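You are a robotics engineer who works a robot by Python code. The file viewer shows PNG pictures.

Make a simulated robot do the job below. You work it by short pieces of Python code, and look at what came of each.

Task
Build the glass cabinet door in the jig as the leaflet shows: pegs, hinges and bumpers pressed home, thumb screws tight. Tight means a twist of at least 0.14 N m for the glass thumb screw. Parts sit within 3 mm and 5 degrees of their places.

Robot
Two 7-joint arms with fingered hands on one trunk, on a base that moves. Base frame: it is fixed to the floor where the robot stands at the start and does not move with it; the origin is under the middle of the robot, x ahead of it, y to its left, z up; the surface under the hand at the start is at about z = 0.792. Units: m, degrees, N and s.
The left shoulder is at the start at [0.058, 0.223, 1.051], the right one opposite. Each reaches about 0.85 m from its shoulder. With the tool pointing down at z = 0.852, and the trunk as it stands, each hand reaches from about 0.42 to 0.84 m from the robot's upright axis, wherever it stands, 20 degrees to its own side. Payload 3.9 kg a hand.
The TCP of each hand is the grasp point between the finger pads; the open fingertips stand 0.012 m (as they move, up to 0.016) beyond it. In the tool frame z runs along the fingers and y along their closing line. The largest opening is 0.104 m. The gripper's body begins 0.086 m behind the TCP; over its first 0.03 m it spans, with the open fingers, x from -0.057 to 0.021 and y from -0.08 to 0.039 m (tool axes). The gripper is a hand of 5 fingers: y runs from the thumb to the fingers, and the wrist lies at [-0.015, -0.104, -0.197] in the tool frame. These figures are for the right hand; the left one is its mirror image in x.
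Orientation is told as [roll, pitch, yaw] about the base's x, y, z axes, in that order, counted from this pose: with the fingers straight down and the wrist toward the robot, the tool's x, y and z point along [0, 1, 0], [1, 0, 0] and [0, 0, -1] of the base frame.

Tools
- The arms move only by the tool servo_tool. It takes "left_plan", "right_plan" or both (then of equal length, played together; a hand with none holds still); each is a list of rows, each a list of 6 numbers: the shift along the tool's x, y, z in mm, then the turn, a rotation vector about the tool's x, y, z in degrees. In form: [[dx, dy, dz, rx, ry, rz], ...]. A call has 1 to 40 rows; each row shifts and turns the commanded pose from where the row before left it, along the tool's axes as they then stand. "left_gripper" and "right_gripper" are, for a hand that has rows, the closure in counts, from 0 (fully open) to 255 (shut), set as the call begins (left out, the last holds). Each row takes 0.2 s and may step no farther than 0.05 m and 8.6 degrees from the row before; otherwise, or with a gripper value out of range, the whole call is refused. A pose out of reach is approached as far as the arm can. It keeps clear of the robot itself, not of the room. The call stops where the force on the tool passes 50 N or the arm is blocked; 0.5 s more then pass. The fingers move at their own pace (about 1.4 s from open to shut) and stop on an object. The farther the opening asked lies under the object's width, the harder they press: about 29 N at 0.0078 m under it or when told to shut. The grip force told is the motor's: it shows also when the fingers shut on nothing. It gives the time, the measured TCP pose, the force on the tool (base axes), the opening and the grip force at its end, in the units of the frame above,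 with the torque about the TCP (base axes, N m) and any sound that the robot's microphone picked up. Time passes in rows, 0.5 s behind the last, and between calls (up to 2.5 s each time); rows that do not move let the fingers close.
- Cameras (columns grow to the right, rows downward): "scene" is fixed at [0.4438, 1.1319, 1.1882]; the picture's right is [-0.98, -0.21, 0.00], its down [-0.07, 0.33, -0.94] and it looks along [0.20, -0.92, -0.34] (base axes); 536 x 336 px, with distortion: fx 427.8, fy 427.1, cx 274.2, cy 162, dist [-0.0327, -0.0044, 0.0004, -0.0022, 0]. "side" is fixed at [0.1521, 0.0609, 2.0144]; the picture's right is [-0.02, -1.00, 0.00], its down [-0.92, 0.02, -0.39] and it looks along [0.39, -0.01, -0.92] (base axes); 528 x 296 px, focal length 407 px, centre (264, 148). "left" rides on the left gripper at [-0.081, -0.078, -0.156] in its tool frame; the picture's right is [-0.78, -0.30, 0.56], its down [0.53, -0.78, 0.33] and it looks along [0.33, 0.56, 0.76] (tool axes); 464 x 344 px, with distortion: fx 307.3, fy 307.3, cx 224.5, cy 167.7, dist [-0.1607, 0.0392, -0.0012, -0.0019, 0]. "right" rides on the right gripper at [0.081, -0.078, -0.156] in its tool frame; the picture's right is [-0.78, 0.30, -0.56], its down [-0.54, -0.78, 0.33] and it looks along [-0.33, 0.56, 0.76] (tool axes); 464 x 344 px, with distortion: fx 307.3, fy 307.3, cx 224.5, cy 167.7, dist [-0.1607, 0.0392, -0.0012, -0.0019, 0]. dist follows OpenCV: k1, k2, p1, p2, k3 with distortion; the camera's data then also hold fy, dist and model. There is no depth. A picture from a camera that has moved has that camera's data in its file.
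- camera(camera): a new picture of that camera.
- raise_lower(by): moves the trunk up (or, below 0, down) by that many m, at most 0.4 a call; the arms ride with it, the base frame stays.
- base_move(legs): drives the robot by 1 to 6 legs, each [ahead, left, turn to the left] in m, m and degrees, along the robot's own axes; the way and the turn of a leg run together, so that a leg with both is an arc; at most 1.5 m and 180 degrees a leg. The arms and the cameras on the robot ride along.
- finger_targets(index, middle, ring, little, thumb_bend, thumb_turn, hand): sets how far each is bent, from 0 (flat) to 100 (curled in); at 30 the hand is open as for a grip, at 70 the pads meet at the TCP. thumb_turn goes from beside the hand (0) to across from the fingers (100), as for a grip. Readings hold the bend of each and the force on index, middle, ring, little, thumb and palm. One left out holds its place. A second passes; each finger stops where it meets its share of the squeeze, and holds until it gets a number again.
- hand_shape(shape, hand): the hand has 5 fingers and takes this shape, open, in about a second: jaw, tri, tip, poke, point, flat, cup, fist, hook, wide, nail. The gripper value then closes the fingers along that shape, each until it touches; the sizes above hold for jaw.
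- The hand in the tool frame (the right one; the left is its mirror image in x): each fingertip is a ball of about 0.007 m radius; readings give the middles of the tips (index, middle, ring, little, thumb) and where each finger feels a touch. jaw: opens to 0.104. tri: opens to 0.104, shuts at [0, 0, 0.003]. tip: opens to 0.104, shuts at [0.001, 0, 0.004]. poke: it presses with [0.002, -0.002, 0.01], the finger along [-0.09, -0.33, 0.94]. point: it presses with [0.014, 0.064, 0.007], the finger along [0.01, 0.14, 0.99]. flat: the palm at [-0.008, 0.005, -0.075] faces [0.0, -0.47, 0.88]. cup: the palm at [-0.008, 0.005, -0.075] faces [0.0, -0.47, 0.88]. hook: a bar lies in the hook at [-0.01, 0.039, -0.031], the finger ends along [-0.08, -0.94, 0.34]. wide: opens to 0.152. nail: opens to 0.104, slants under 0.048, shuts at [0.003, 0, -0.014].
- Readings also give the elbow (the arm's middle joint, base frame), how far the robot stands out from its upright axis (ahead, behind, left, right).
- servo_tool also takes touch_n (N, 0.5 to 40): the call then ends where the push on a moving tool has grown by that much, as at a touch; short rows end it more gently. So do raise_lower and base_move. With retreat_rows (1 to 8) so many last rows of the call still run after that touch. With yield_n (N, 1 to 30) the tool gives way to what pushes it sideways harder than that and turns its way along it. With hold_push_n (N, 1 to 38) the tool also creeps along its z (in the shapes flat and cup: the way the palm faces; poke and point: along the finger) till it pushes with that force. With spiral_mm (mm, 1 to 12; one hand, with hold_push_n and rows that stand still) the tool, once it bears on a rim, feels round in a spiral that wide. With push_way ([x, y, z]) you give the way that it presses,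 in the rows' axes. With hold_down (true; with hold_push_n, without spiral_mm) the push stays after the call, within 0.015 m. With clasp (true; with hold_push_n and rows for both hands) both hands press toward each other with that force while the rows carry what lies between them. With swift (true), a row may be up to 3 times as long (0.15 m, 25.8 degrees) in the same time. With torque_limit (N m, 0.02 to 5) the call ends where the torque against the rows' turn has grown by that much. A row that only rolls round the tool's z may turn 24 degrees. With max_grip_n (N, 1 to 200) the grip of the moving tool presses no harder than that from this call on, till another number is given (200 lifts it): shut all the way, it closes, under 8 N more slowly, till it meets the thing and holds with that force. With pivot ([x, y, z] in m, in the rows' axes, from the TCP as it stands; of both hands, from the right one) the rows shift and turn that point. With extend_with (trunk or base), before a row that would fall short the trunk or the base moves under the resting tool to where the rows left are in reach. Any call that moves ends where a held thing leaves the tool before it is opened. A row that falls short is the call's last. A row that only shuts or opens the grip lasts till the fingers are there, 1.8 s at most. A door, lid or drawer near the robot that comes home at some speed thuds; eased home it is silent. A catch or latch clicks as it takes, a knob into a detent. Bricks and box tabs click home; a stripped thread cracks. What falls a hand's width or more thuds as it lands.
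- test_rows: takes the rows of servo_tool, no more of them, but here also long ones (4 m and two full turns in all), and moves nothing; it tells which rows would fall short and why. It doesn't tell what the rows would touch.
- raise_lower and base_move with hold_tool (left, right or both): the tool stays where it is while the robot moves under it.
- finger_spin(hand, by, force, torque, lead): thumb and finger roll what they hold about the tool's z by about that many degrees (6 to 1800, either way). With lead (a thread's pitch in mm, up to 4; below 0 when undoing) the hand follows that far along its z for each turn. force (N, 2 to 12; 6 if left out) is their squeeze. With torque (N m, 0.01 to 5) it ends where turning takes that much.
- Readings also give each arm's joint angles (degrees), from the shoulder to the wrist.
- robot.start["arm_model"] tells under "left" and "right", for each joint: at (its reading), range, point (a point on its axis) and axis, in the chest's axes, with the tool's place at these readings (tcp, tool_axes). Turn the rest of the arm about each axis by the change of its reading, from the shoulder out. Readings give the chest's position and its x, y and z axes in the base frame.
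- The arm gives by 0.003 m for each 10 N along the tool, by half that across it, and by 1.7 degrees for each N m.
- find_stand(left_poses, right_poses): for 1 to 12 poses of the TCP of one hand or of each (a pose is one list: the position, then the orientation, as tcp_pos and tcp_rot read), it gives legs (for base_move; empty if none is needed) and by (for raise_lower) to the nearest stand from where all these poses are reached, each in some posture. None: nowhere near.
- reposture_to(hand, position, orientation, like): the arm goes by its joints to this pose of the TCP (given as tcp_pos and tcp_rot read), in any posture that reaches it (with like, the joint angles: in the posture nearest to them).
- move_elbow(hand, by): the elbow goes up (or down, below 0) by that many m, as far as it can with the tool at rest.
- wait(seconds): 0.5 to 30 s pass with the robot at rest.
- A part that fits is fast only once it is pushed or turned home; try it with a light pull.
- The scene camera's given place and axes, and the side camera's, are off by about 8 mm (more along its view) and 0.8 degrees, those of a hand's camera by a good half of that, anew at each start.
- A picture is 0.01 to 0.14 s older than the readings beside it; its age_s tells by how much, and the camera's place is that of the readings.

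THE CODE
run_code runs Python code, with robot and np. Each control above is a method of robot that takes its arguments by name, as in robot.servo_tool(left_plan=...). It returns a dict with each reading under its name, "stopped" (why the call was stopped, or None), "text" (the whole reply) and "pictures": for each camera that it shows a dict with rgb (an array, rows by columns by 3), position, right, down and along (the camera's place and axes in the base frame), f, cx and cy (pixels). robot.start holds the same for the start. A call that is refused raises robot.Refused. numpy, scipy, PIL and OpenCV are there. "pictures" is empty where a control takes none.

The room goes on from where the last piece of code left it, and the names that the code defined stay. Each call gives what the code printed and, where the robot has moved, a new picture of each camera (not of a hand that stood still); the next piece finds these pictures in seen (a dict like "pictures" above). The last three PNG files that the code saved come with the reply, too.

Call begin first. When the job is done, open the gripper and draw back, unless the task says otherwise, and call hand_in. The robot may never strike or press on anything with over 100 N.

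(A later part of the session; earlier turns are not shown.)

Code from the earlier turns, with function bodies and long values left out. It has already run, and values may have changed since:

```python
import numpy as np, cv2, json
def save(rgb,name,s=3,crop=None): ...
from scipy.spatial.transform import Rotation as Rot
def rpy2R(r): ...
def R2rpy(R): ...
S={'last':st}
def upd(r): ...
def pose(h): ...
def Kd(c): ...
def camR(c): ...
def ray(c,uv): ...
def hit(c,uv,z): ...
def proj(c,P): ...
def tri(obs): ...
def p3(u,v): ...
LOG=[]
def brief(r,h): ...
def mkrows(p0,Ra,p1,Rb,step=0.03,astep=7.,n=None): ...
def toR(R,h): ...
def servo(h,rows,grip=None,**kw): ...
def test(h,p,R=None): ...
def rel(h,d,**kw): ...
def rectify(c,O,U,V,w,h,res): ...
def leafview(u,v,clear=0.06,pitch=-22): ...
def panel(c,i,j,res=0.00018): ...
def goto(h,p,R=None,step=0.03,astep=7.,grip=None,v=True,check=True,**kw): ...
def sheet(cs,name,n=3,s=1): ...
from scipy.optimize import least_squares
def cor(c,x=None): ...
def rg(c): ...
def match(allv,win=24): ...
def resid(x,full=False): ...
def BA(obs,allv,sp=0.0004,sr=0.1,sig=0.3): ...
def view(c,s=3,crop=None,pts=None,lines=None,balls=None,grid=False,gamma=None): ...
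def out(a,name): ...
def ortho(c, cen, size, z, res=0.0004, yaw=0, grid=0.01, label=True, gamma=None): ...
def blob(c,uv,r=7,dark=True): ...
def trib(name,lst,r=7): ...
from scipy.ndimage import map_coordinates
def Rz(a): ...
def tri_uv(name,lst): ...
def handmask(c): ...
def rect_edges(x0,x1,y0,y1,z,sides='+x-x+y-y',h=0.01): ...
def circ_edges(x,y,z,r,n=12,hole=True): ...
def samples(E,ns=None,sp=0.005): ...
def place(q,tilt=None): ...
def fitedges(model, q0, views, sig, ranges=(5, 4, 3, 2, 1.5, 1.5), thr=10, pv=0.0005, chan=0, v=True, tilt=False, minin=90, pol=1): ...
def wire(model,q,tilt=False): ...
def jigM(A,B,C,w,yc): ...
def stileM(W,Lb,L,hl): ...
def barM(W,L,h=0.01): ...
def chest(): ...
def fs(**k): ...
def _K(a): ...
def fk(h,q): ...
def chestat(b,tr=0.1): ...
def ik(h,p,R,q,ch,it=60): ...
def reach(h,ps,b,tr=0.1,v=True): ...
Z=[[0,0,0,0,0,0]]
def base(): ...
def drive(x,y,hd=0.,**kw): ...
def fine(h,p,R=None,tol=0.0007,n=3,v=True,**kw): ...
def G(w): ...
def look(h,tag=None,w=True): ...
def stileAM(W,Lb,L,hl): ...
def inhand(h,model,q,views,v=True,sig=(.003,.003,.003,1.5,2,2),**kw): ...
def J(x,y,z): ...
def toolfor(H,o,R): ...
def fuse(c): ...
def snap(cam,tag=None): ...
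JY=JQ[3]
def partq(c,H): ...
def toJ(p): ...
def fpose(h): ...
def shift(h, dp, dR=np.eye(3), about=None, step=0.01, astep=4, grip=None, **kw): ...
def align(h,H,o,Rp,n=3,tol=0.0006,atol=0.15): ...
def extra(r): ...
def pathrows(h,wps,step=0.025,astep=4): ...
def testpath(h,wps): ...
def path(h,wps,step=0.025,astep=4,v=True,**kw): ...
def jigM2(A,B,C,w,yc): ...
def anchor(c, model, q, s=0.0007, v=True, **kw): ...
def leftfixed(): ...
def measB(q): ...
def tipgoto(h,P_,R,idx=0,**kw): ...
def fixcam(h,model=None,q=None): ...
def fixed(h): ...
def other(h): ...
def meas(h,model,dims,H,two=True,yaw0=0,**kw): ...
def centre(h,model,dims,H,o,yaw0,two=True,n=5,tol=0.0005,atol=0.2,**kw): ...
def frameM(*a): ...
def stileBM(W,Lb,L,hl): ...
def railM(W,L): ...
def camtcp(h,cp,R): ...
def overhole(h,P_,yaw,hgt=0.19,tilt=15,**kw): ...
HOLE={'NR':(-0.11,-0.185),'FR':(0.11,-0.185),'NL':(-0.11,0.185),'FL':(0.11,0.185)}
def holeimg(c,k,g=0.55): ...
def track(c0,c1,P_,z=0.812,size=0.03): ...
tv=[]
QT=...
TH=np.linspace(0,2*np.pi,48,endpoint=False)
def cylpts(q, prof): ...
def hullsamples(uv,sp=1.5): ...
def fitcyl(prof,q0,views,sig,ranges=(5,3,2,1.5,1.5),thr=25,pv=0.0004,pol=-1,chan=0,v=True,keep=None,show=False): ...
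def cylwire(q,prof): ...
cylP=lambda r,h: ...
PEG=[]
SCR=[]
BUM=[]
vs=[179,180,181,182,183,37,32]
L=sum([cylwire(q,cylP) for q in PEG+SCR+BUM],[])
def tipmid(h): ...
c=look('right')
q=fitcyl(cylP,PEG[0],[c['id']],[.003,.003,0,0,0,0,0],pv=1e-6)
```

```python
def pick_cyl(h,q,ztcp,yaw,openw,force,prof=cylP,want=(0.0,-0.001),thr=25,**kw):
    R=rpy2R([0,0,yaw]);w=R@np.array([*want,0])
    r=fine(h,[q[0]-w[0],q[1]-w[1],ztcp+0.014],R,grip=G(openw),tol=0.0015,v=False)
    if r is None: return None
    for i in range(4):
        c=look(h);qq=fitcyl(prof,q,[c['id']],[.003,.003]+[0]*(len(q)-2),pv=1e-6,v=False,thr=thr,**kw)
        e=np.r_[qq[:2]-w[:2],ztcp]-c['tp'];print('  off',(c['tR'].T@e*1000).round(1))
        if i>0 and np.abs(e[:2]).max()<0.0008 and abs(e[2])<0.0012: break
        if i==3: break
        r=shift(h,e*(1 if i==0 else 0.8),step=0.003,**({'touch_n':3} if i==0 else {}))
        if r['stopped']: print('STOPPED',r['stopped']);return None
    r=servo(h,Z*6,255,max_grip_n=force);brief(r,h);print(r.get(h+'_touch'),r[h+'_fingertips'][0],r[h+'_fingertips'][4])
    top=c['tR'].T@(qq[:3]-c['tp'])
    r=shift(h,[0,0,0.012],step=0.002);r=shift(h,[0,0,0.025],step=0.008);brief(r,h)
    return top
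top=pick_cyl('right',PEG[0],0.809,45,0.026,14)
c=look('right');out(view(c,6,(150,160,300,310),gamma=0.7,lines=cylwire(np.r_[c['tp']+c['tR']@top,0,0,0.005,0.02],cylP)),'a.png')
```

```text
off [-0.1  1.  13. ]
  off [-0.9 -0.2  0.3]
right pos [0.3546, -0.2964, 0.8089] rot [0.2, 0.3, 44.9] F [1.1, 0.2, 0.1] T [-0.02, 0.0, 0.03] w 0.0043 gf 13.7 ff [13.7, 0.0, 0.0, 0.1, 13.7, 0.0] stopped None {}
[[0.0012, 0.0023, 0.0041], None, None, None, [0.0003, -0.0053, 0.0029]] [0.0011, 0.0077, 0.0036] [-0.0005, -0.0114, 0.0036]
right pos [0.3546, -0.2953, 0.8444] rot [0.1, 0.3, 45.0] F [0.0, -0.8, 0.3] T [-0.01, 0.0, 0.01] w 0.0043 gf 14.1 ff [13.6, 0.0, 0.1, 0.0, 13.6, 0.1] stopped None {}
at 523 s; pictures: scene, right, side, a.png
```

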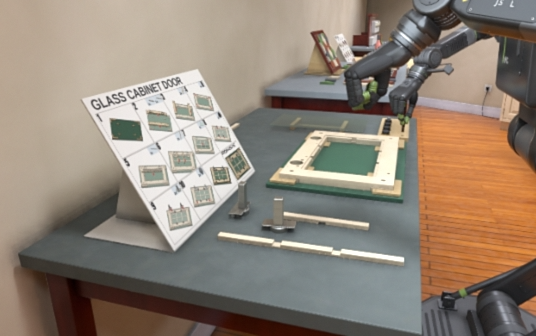

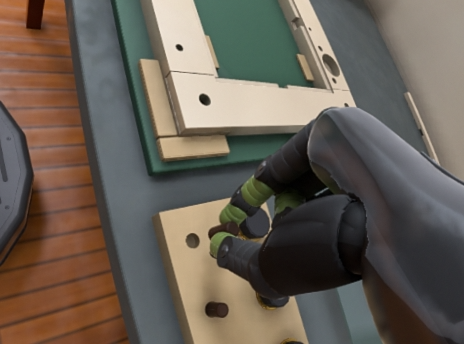

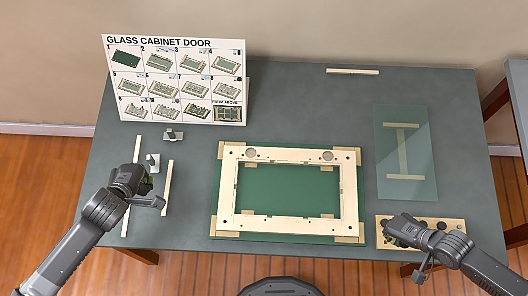

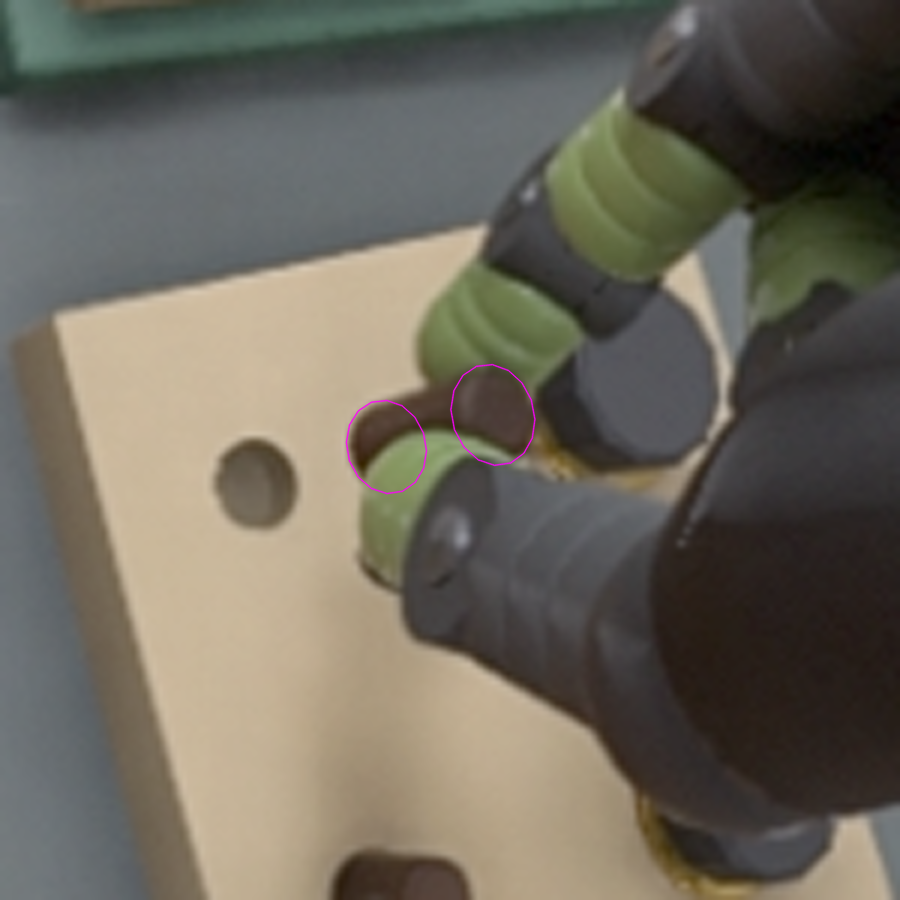

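```python
def cornerM(sx,sy):
    # in jig axes, origin at the hole
    E=circ_edges(0,0,0,0.0053,16)
    E+=rect_edges(*sorted([sx*0.025,-sx*0.06]),-0.025,0.025,0,('+y' if sy>0 else '-y'),0.02)
    E+=rect_edges(-0.025,0.025,*sorted([sy*0.025,-sy*0.06]),0,('+x' if sx>0 else '-x'),0.02)
    return E
def holeM(r): return circ_edges(0,0,0,r,16)
def findhole(c,P_,model,dims,v=False,ranges=(5,4,3,2,1.5),**kw):
    return fitedges(model,np.r_[P_,JY,dims],[c['id']],[.002,.002,0,0]+[0]*len(dims),pv=1e-6,v=v,ranges=ranges,**kw)
def pegin(c,top,L=0.02,r=0.005,**kw):
    q=fitcyl(cylP,np.r_[c['tp']+c['tR']@top,0,0,r,L],[c['id']],[.001,.001,.0003,4,4,0,0],pv=1e-6,ranges=(2.5,2,1.5),v=False,**kw)
    Rq=Rot.from_euler('xy',q[3:5],degrees=True).as_matrix();return q,q[:3]+Rq@[0,0,-L]
def hover(h,P_,tipT,model,dims,gap=0.003,n=4,tol=0.0005,**kw):
    for i in range(n+1):
        c=look(h);q=findhole(c,P_,model,dims,**kw);e=q[:3]+[0,0,gap]-(c['tp']+c['tR']@tipT)
        print('  hole',(toJ(q[:3])*1000).round(1),'err',(e*1000).round(1))
        if (np.abs(e[:2]).max()<tol and abs(e[2])<0.0015) or i==n: return c,q,e
        shift(h,e*(1 if i==0 else 0.75),step=0.004)
k='NR';P_=J(*HOLE[k],0.812);sx,sy=np.sign(HOLE[k])
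path('right',[([0.37,-0.27,0.86],[0,0,45]),(P_+[0,0,0.04],[0,0,45])],v=False)
c=look('right');q,tip=pegin(c,top);tipT=c['tR'].T@(tip-c['tp']);print(top,tipT,q[3:5])
c,qh,e=hover('right',P_,tipT,cornerM,[sx,sy])
q,tip=pegin(c,top)
out(view(c,6,(130,140,300,310),gamma=0.8,lines=cylwire(q,cylP)+wire(cornerM,qh)),'a.png')
```

```text
[-0.0009 -0.0012 -0.0004] [-0.0013 -0.0014  0.0196] [-1.124  -1.0483]
  hole [-109.7 -185.   812. ] err [  2.8   4.3 -19. ]
  hole [-109.4 -184.4  812. ] err [-0.8 -1.9 -0.1]
  hole [-110.1 -184.7  812. ] err [-0.5  0.1  1. ]
at 529 s; pictures: scene, right, side, a.png
```

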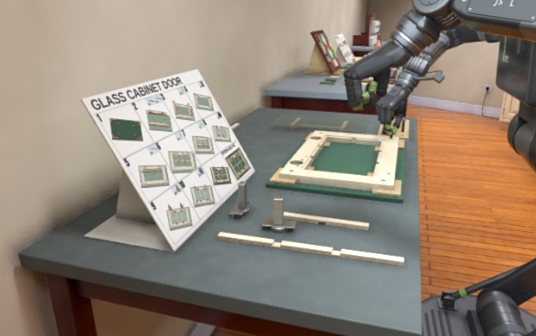

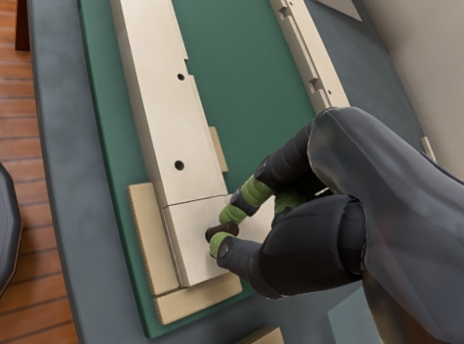

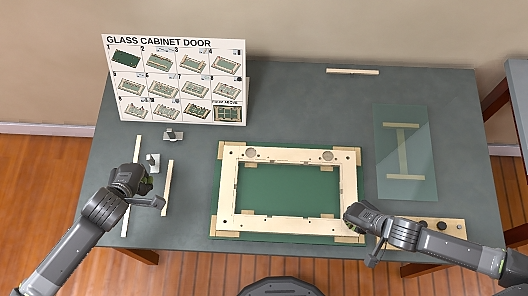

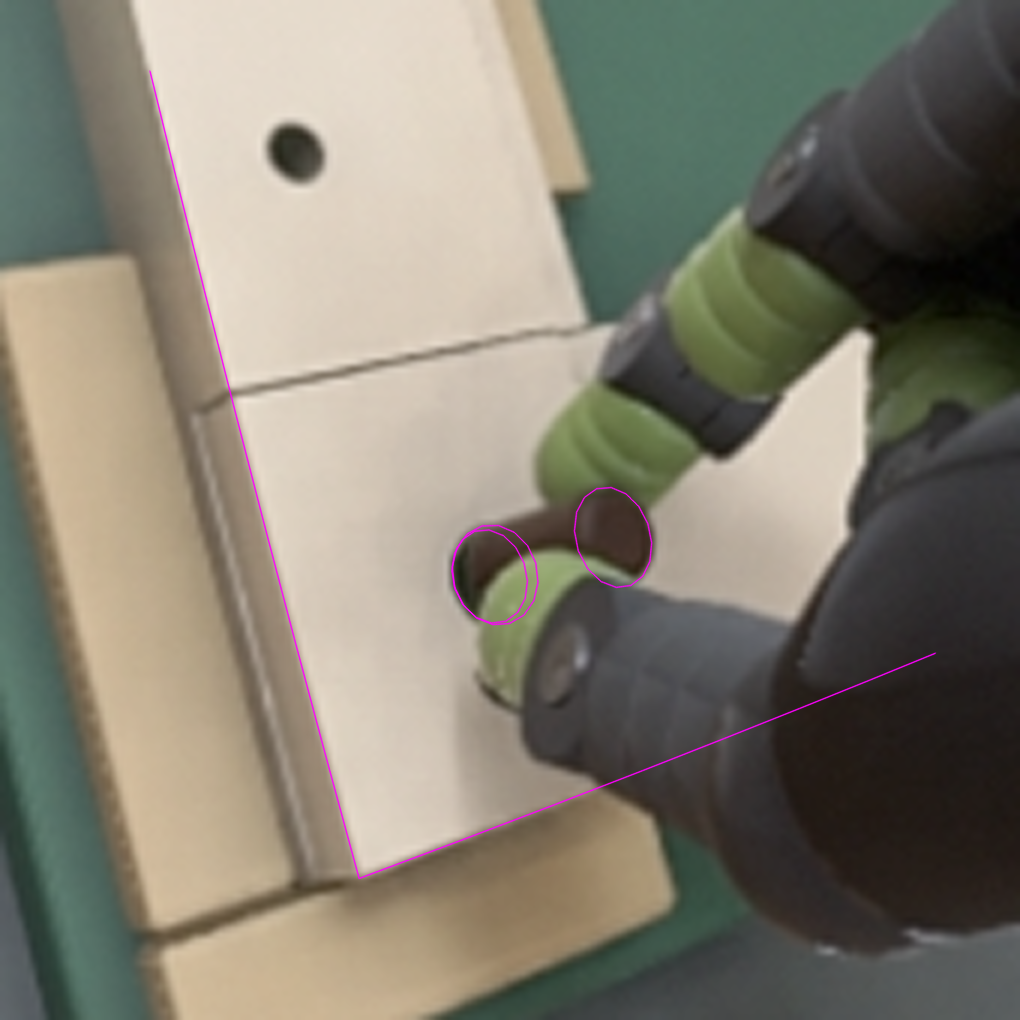

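```python
r=shift('right',[0,0,-0.011],step=0.001,touch_n=4);brief(r,'right')
c=look('right');print('tip',toJ(c['tp']+c['tR']@tipT)*1000,S['last']['right_mean force'])
out(view(c,6,(130,140,300,310),gamma=0.8),'a.png')
```

```text
right pos [0.395, -0.1906, 0.828] rot [-0.2, -0.2, 45.0] F [-0.1, 0.0, -0.5] T [0.0, 0.03, 0.03] w 0.0 gf 5.9 ff [0.1, 0.0, 0.1, 0.0, 0.0, 0.1] stopped stopped in row 10 (right hand): the held thing left the tool; the commanded pose is now the measured one {}
tip [-109.1017 -183.0208  808.2532] [0.3, 0.07, -0.42]
at 533 s; pictures: scene, right, side, a.png
```

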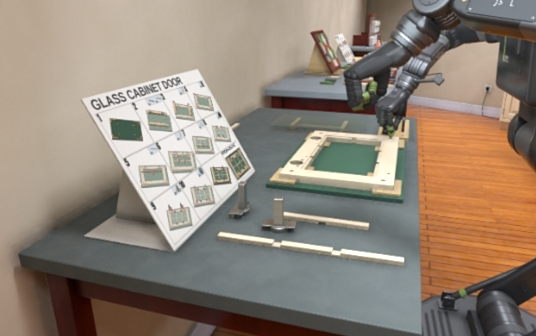

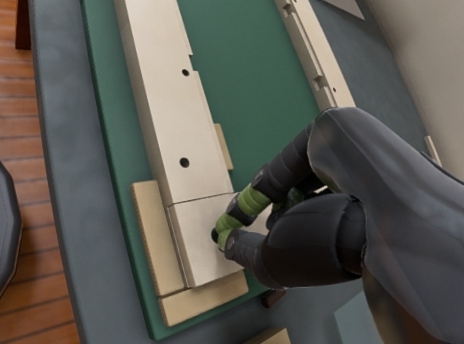

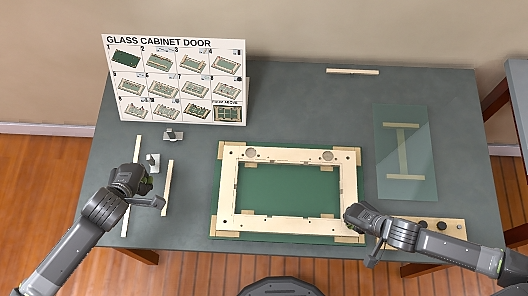

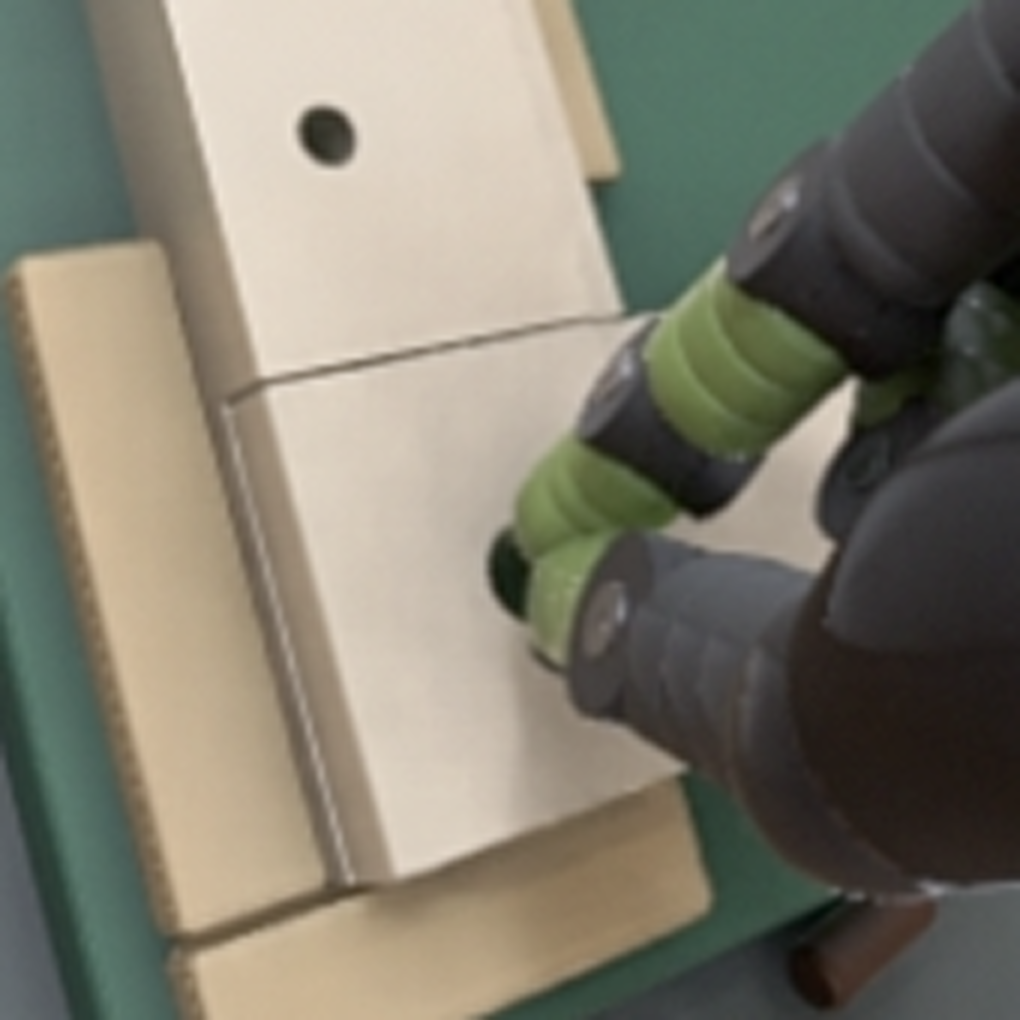

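```python
shift('right',[0,0,0.04],step=0.01)
upd(robot.hand_shape(shape='fist',hand='right'))
pv_=[]
for p,R in(([0.47,-0.30,0.87],[0,0,45]),([0.46,-0.34,0.87],[0,0,15])):
    r=goto('right',p,R,v=False)
    if r: pv_.append(look('right'))
sheet(pv_,'a.png',2,2)
out(np.hstack([ortho(c,(0.43,-0.25),(0.16,0.14),0.785,0.0002,gamma=0.7) for c in pv_]),'b.png')
```

```text
!! off by 4.1 mm 0.4 deg {}
at 540 s; pictures: scene, right, side, a.png, b.png
```

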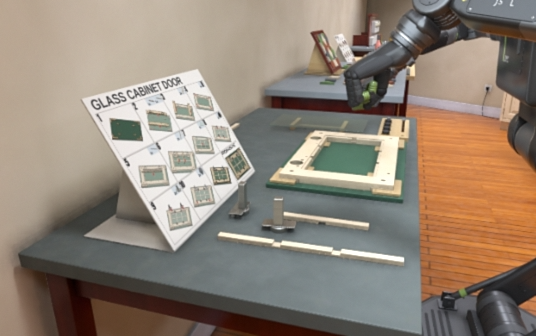

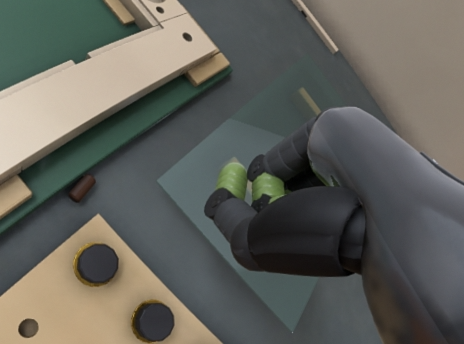

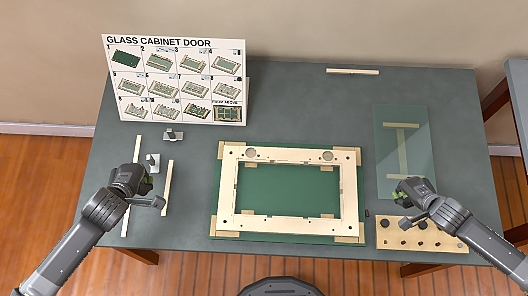

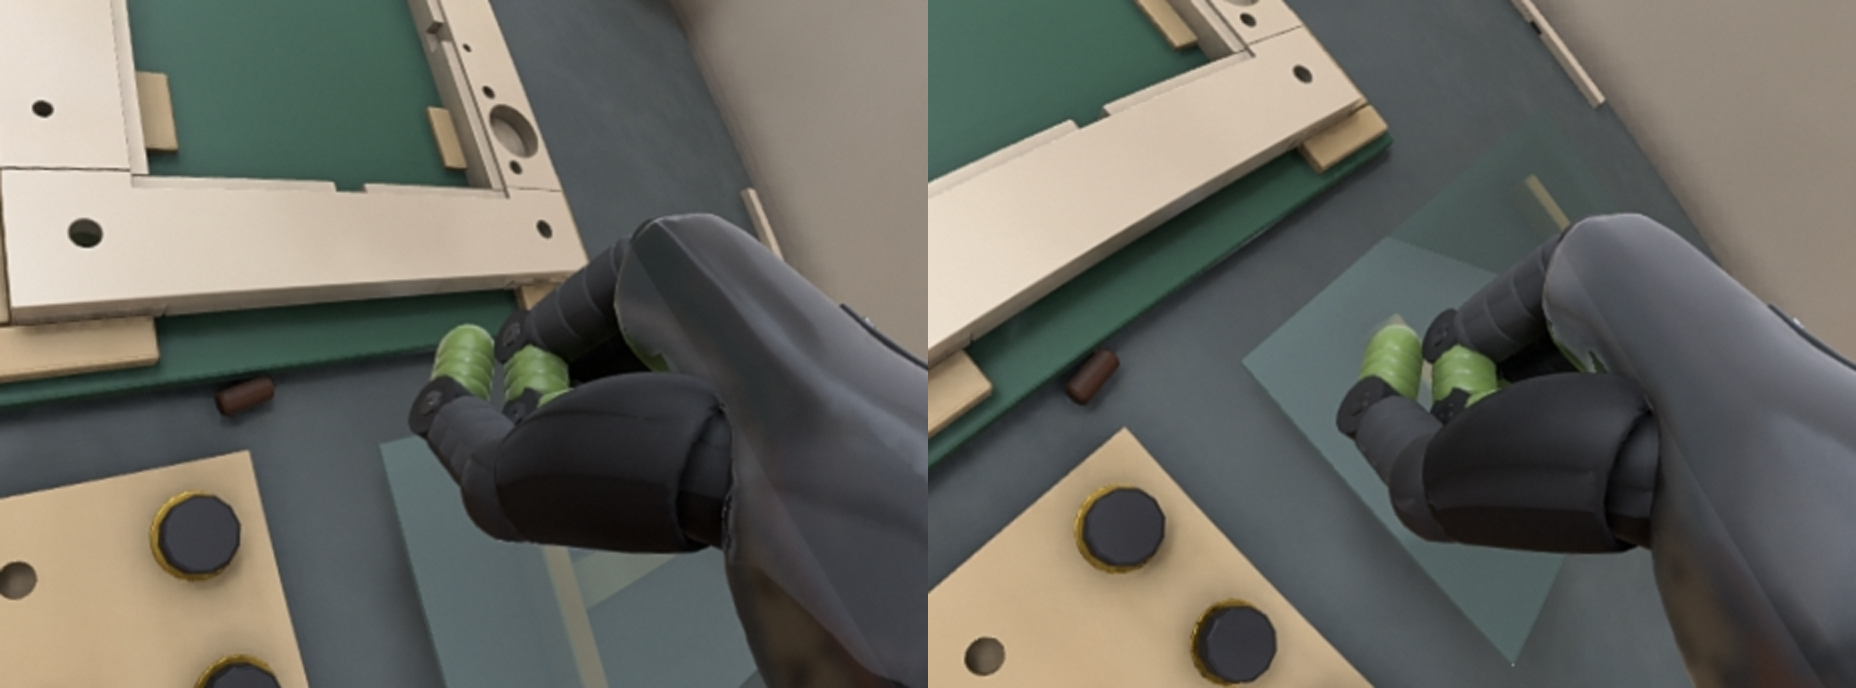

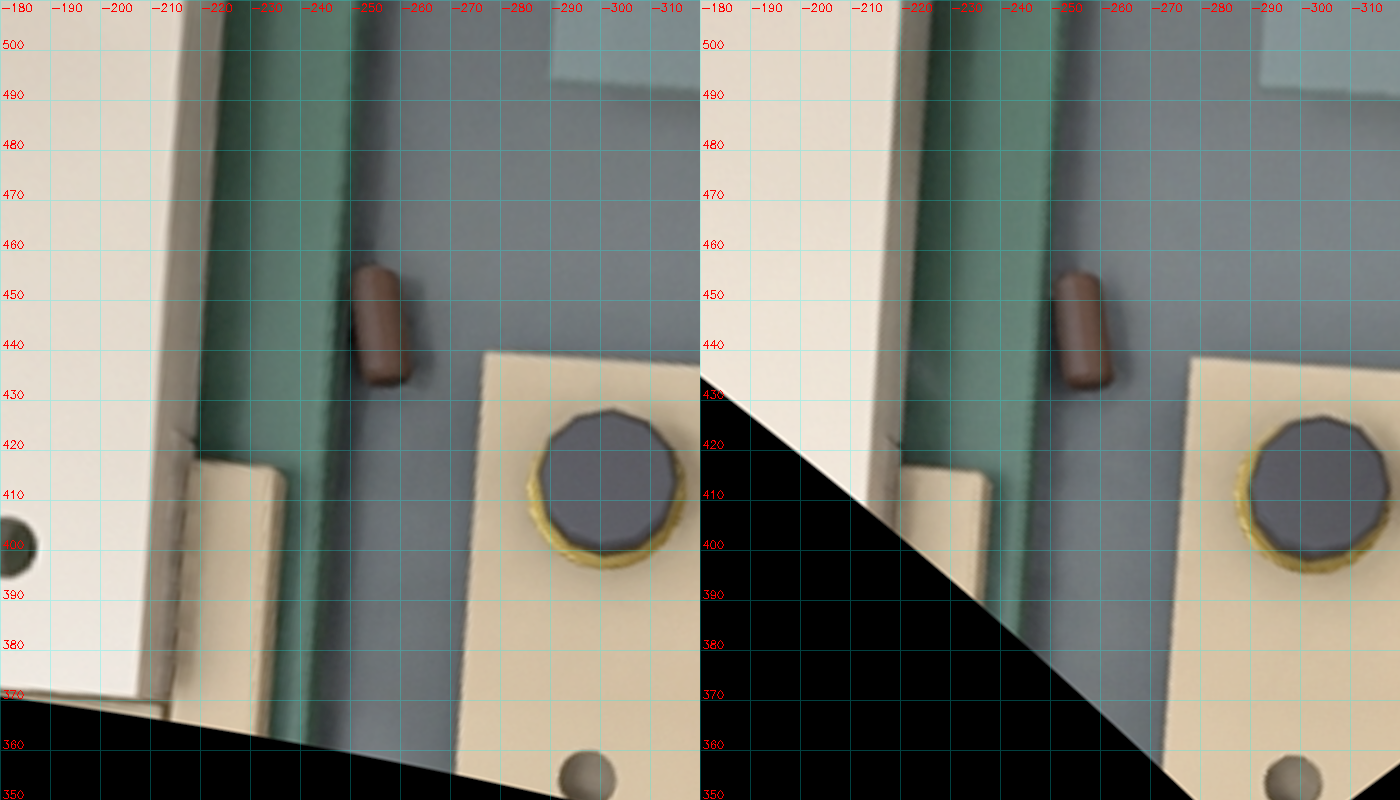

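```python
goto('right',[0.42,-0.22,0.85],[0,0,45],v=False)
def doorM():
    E=rect_edges(-0.135,0.135,-0.21,0.21,0,h=0.02)
    for x,y in HOLE.values(): E+=circ_edges(x,y,0,0.0053,12)
    for s in(1,-1):
        E+=circ_edges(-0.1195,s*0.1345,0,0.0032,8)+circ_edges(-0.100,s*0.066,0,0.003,8)+circ_edges(0.100,s*0.066,0,0.003,8)
        E+=circ_edges(0.1135,s*0.1215,0,0.0178,20)+circ_edges(0.104,s*0.1465,0,0.0045)+circ_edges(0.104,s*0.0965,0,0.0045)
    return E
DQ=np.r_[J(0,0,0.812),JY]
def truetcp(h):
    c=snap(h) if False else look(h)
    q=fitedges(doorM,np.r_[DQ,0,0],[c['id']],[.002,.002,.002,.15,.15,.15],tilt=True,pv=1e-6,v=False,ranges=(4,3,2,1.5))
    o,R=place(q,q[4:6]);return (R.T@(c['tp']-o))*1000,c
p0,c=truetcp('right');print(p0,toJ(c['tp'])*1000)
for name,d in(('z-',[0,0,-0.0007]),('x+',[0.0004,0,0]),('x-',[-0.0004,0,0]),('y+',[0,0.0004,0])):
    for i in range(8):
        r=shift('right',Rz(JY)@d);p,c=truetcp('right');print(name,(p-p0).round(1),(toJ(c['tp'])*1000-[0,0,812]-p0).round(1),r['right_joint angles'],r['chest position'])
```

```text
!! off by 4.6 mm 0.4 deg {}
[ -85.7326 -208.2735   42.487 ] [ -84.3252 -208.4059  854.2562]
z- [-0.2  0.3 -1.6] [ 0.4 -0.  -2.4] [80.0, 76.1, -100.7, 130.1, 60.4, -38.6, 19.1] [0.0425, 0.0001, 1.1637]
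z- [ 0.5  0.9 -2.5] [ 0.8  1.6 -3.1] [80.0, 76.0, -100.7, 130.1, 60.3, -38.6, 19.2] [0.0425, 0.0001, 1.1637]
z- [ 0.6  0.2 -4. ] [ 1.1  0.  -4.3] [79.7, 75.8, -100.8, 129.7, 60.1, -38.3, 19.2] [0.0425, 0.0001, 1.1637]
z- [ 0.7 -0.4 -5.5] [ 0.9 -0.8 -7.1] [79.5, 75.8, -100.9, 129.6, 59.9, -38.1, 19.1] [0.0425, 0.0001, 1.1637]
z- [ 0.5 -0.2 -5.9] [ 0.9 -1.  -6.5] [79.4, 75.8, -100.9, 129.6, 59.8, -38.0, 19.2] [0.0425, 0.0001, 1.1637]
z- [ 0.3  0.  -6.6] [ 1.4 -0.3 -7. ] [79.4, 75.8, -100.9, 129.6, 59.7, -38.0, 19.3] [0.0425, 0.0001, 1.1637]
z- [ 0.4 -0.6 -8.2] [ 0.9 -0.2 -8.8] [79.1, 75.8, -101.0, 129.4, 59.4, -37.7, 19.3] [0.0425, 0.0001, 1.1637]
z- [ 0.2 -0.4 -8.6] [ 0.4 -0.2 -8.9] [79.1, 75.8, -101.0, 129.4, 59.3, -37.7, 19.4] [0.0425, 0.0001, 1.1637]
x+ [ 0.2 -0.4 -8.6] [ 0.5 -0.2 -8.9] [79.0, 75.7, -101.0, 129.4, 59.3, -37.7, 19.4] [0.0425, 0.0001, 1.1637]
x+ [ 1.3 -0.8 -9.1] [ 2.1 -0.6 -9.7] [79.0, 75.7, -101.0, 129.2, 59.5, -37.6, 19.2] [0.0425, 0.0001, 1.1637]
x+ [ 1.3 -0.8 -9.1] [ 2.1 -0.6 -9.7] [79.0, 75.7, -101.0, 129.2, 59.5, -37.6, 19.2] [0.0425, 0.0001, 1.1637]
x+ [ 1.5 -1.5 -8.5] [ 1.6 -0.8 -9. ] [79.1, 75.8, -101.0, 129.2, 59.7, -37.6, 18.9] [0.0425, 0.0001, 1.1637]
x+ [ 1.4 -1.5 -8.6] [ 1.6 -0.8 -9.1] [79.1, 75.8, -101.0, 129.2, 59.7, -37.6, 18.9] [0.0425, 0.0001, 1.1637]
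x+ [ 2.3 -1.6 -8.3] [ 2.5 -1.5 -9.3] [79.1, 75.7, -101.0, 128.9, 60.0, -37.5, 18.7] [0.0425, 0.0001, 1.1637]
x+ [ 3.  -1.1 -8.8] [ 2.6 -0.5 -9.5] [79.1, 75.6, -100.9, 128.9, 59.9, -37.6, 18.8] [0.0425, 0.0001, 1.1637]
x+ [ 3.  -1.1 -8.8] [ 2.6 -0.4 -9.5] [79.1, 75.5, -100.9, 128.9, 59.9, -37.6, 18.8] [0.0425, 0.0001, 1.1637]
x- [ 3.  -1.1 -8.8] [ 2.7 -0.4 -9.5] [79.1, 75.5, -100.9, 128.9, 59.9, -37.6, 18.8] [0.0425, 0.0001, 1.1637]
x- [ 3.  -1.1 -8.8] [ 2.6 -0.4 -9.5] [79.1, 75.5, -100.9, 128.9, 59.9, -37.6, 18.8] [0.0425, 0.0001, 1.1637]
x- [ 1.6 -0.2 -8.4] [ 2.2  0.5 -8.5] [79.1, 75.6, -100.9, 129.2, 59.5, -37.8, 19.2] [0.0425, 0.0001, 1.1637]
x- [ 1.7 -0.9 -8.9] [ 2.4 -0.  -9.5] [79.0, 75.7, -100.9, 129.1, 59.6, -37.6, 19.0] [0.0425, 0.0001, 1.1637]
x- [ 1.7 -0.9 -8.8] [ 2.4 -0.  -9.5] [79.0, 75.7, -100.9, 129.1, 59.6, -37.6, 19.0] [0.0425, 0.0001, 1.1637]
x- [ 0.7 -1.  -8.3] [ 1.4 -0.5 -9.1] [79.0, 75.8, -100.9, 129.4, 59.5, -37.7, 19.1] [0.0425, 0.0001, 1.1637]
x- [ 0.2  0.2 -9.1] [ 1.2  0.6 -9.2] [78.8, 75.7, -100.9, 129.4, 59.1, -37.8, 19.6] [0.0425, 0.0001, 1.1637]
x- [ 0.2 -0.5 -9.5] [  1.3  -0.1 -10.1] [78.8, 75.7, -100.9, 129.4, 59.1, -37.6, 19.4] [0.0425, 0.0001, 1.1637]
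y+ [ 0.2 -0.6 -9.4] [  1.4  -0.1 -10. ] [78.8, 75.7, -100.9, 129.4, 59.1, -37.6, 19.4] [0.0425, 0.0001, 1.1637]
y+ [ 0.3 -0.5 -9.4] [  1.4  -0.1 -10. ] [78.8, 75.7, -100.9, 129.4, 59.1, -37.6, 19.4] [0.0425, 0.0001, 1.1637]
y+ [ 1.1 -0.  -8.8] [  1.    1.4 -10. ] [78.9, 75.6, -100.8, 129.3, 59.3, -37.7, 19.4] [0.0425, 0.0001, 1.1637]
y+ [ 1.   0.  -8.8] [  0.9   1.4 -10.1] [78.9, 75.6, -100.8, 129.3, 59.3, -37.7, 19.4] [0.0425, 0.0001, 1.1637]
y+ [-0.5  0.9 -9.2] [  1.    1.4 -10.5] [78.7, 75.6, -100.8, 129.5, 58.8, -37.8, 19.9] [0.0425, 0.0001, 1.1637]
y+ [-0.1  1.7 -9.2] [  0.5   2.5 -10.3] [78.7, 75.4, -100.7, 129.5, 58.6, -37.9, 20.1] [0.0425, 0.0001, 1.1637]
y+ [ 0.8  2.2 -8.8] [ 1.7  2.6 -9. ] [78.7, 75.2, -100.7, 129.4, 58.7, -38.0, 20.1] [0.0425, 0.0001, 1.1637]
y+ [ 0.6  2.5 -8.2] [ 1.9  3.  -9.6] [78.7, 75.2, -100.7, 129.5, 58.7, -38.0, 20.1] [0.0425, 0.0001, 1.1637]
at 573 s; pictures: scene, right, side
```

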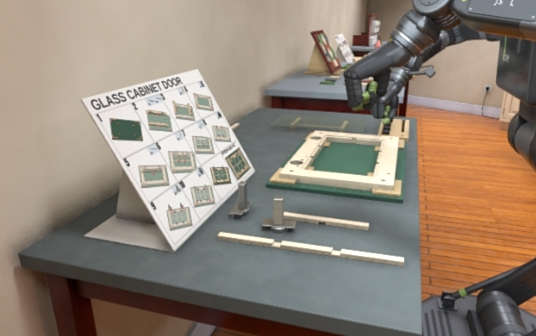

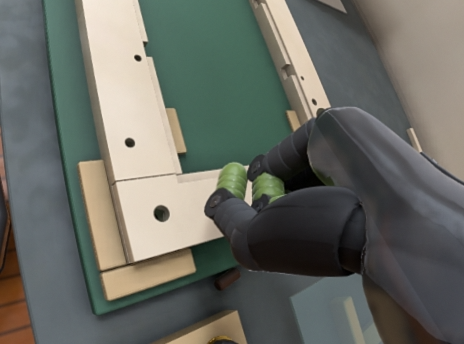

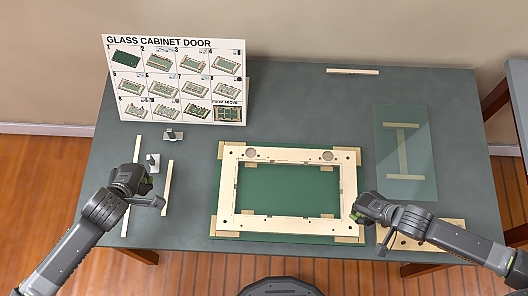

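```python
goto('right',[0.37,-0.33,0.87],[0,0,45],v=False)
upd(robot.hand_shape(shape='tri',hand='right'))
servo('right',Z*2,G(0.024));print(S['last']['right_fingertips'])
def bob(h,e,up=0.006,**kw):
    # correct sideways while going up, then arrive by a plain descent
    e=np.array(e,float);p,R=pose(h);u=max(up+e[2],0.0) if e[2]>-up else 0.0
    rows=mkrows(p,R,p+[e[0],e[1],u],R,0.006);dn=e[2]-u
    rows+=mkrows(p,R,p+[0,0,dn],R,0.0025 if dn>-0.01 else 0.004)
    return servo(h,rows,**kw)
def pick_cyl(h,q,ztcp,yaw,openw,force,prof=cylP,want=(0.0,-0.001),thr=25,lift=True,**kw):
    R=rpy2R([0,0,yaw]);w=R@np.array([*want,0])
    r=fine(h,[q[0]-w[0],q[1]-w[1],ztcp+0.018],R,grip=G(openw),tol=0.002,v=False)
    if r is None: return None
    for i in range(5):
        c=look(h);qq=fitcyl(prof,q,[c['id']],[.003,.003]+[0]*(len(q)-2),pv=1e-6,v=False,thr=thr,**kw)
        e=np.r_[qq[:2]-w[:2],ztcp]-c['tp'];print('  off',(c['tR'].T@e*1000).round(1))
        if (i>0 and np.abs(e[:2]).max()<0.0007 and abs(e[2])<0.001) or i==4: break
        r=bob(h,e,**({'touch_n':3} if i==0 else {}))
        if r['stopped']: print('STOPPED',r['stopped']);return None
    S['pickpic']=c
    r=servo(h,Z*6,255,max_grip_n=force);brief(r,h);print(r.get(h+'_touch'),r[h+'_fingertips'])
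    top=c['tR'].T@(qq[:3]-c['tp'])
    if lift: r=shift(h,[0,0,0.012],step=0.002);r=shift(h,[0,0,0.02],step=0.008);brief(r,h)
    return top
top=pick_cyl('right',PEG[1],0.808,45,0.024,12,want=(0,0.0),lift=False)
c=look('right');out(view(c,6,(150,160,300,310),gamma=0.7,lines=cylwire(np.r_[c['tp']+c['tR']@top,0,0,0.005,0.014],cylP)),'a.png')
```

```text
[[0.0093, 0.0188, 0.0042], [-0.009, 0.0191, 0.0031], [-0.0256, -0.0071, -0.0556], [-0.0354, -0.0083, -0.0618], [-0.0001, -0.0204, 0.0023]]
  off [ 0.2  0.4 18.3]
  off [-0.8 -1.  -0.2]
  off [1.2 1.3 1.5]
  off [ 0.7 -0.6 -0.4]
  off [-0.9  0.7  0.2]
right pos [0.3507, -0.3461, 0.8075] rot [0.0, 0.0, 45.2] F [0.6, -0.4, 2.2] T [-0.01, -0.02, -0.03] w 0.0022 gf 12.1 ff [8.7, 9.4, 0.1, 0.1, 9.7, 0.1] stopped None {}
[[0.0047, 0.0038, 0.0046], [-0.0044, 0.0053, 0.0045], None, None, [-0.0002, -0.0015, 0.0023]] [[0.0084, 0.0038, 0.0039], [-0.0086, 0.0074, 0.0031], [-0.0245, -0.007, -0.0609], [-0.0358, -0.0076, -0.0668], [0.0012, -0.0076, 0.0018]]
at 590 s; pictures: scene, right, side, a.png
```

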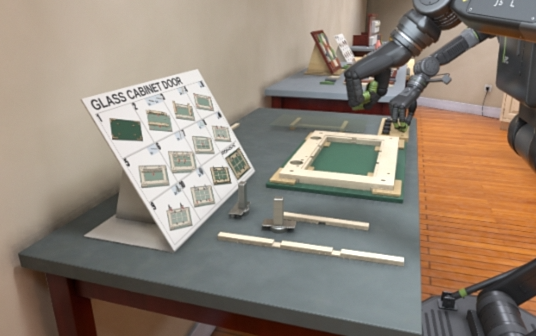

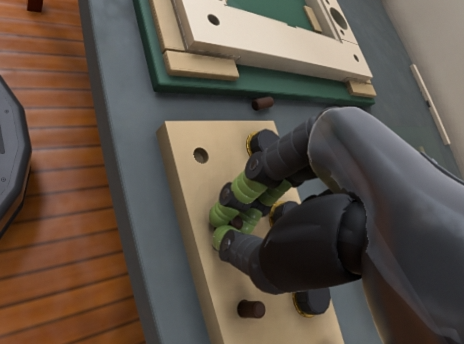

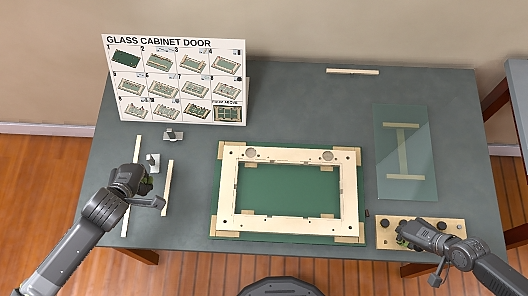

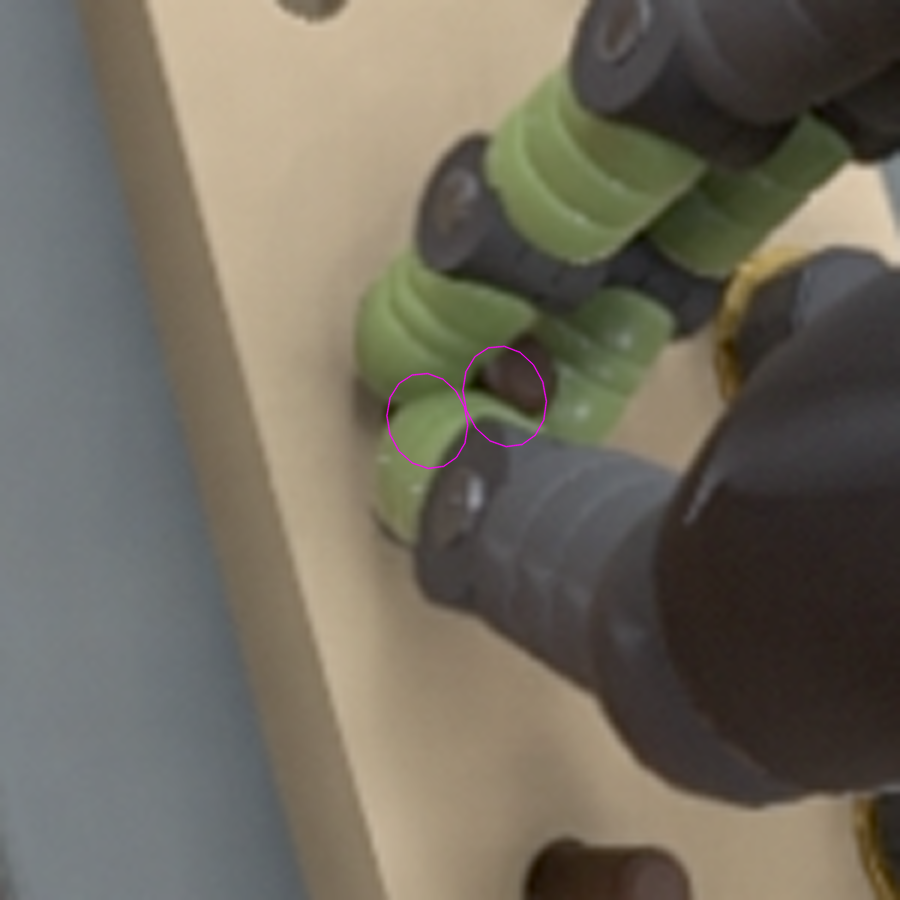

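```python
r=shift('right',[0,0,0.012],step=0.002);r=shift('right',[0,0,0.03],step=0.008);brief(r,'right');print(r['right_touch'])
tipT=np.array([0,0.0025,0.018])
def lookpose(h,P_,yaw,dist=0.26,pitch=-25):
    R=rpy2R([0,pitch,yaw]);d=np.array([-0.04 if h=='left' else 0.04,0.54,0.937]);d/=np.linalg.norm(d)
    return camtcp(h,np.array(P_)-R@d*dist,R)
k='NR';P_=J(*HOLE[k],0.812);R=rpy2R([0,0,45])
path('right',[([0.37,-0.27,0.86],R),(P_+[0,0,0.012]-R@tipT,R)],v=False)
p,RL=lookpose('left',P_,-55);print(p)
r=path('left',[([0.47,0.15,0.93],[0,-10,-40]),(p+[0,0.03,0.02],RL),(p,RL)],astep=6)
cl=look('left');c=look('right')
out(view(cl,3),'a.png')
uv=proj(cor(cl),P_).astype(int);out(view(cl,10,(uv[0]-50,uv[1]-60,uv[0]+50,uv[1]+30),gamma=0.8),'b.png')
```

```text
right pos [0.3468, -0.3467, 0.8504] rot [0.0, 0.1, 45.2] F [0.0, 0.8, 0.1] T [0.02, -0.02, 0.02] w 0.0022 gf 11.9 ff [6.9, 8.8, 0.0, 0.0, 9.3, 0.0] stopped None {}
[[0.0046, 0.0041, 0.0038], [-0.0041, 0.0046, 0.0052], None, None, [-0.0003, -0.0018, 0.003]]
[ 0.4178 -0.0739  0.8654]
left pos [0.4189, -0.0736, 0.8634] rot [0.0, -24.9, -54.6] F [0.5, 0.4, 0.0] T [0.01, 0.01, 0.0] w 0.0002 gf 0.1 ff [0.0, 0.1, 0.0, 0.1, 0.0, 0.1] stopped None {}
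at 602 s; pictures: scene, right, left, side, a.png, b.png
```

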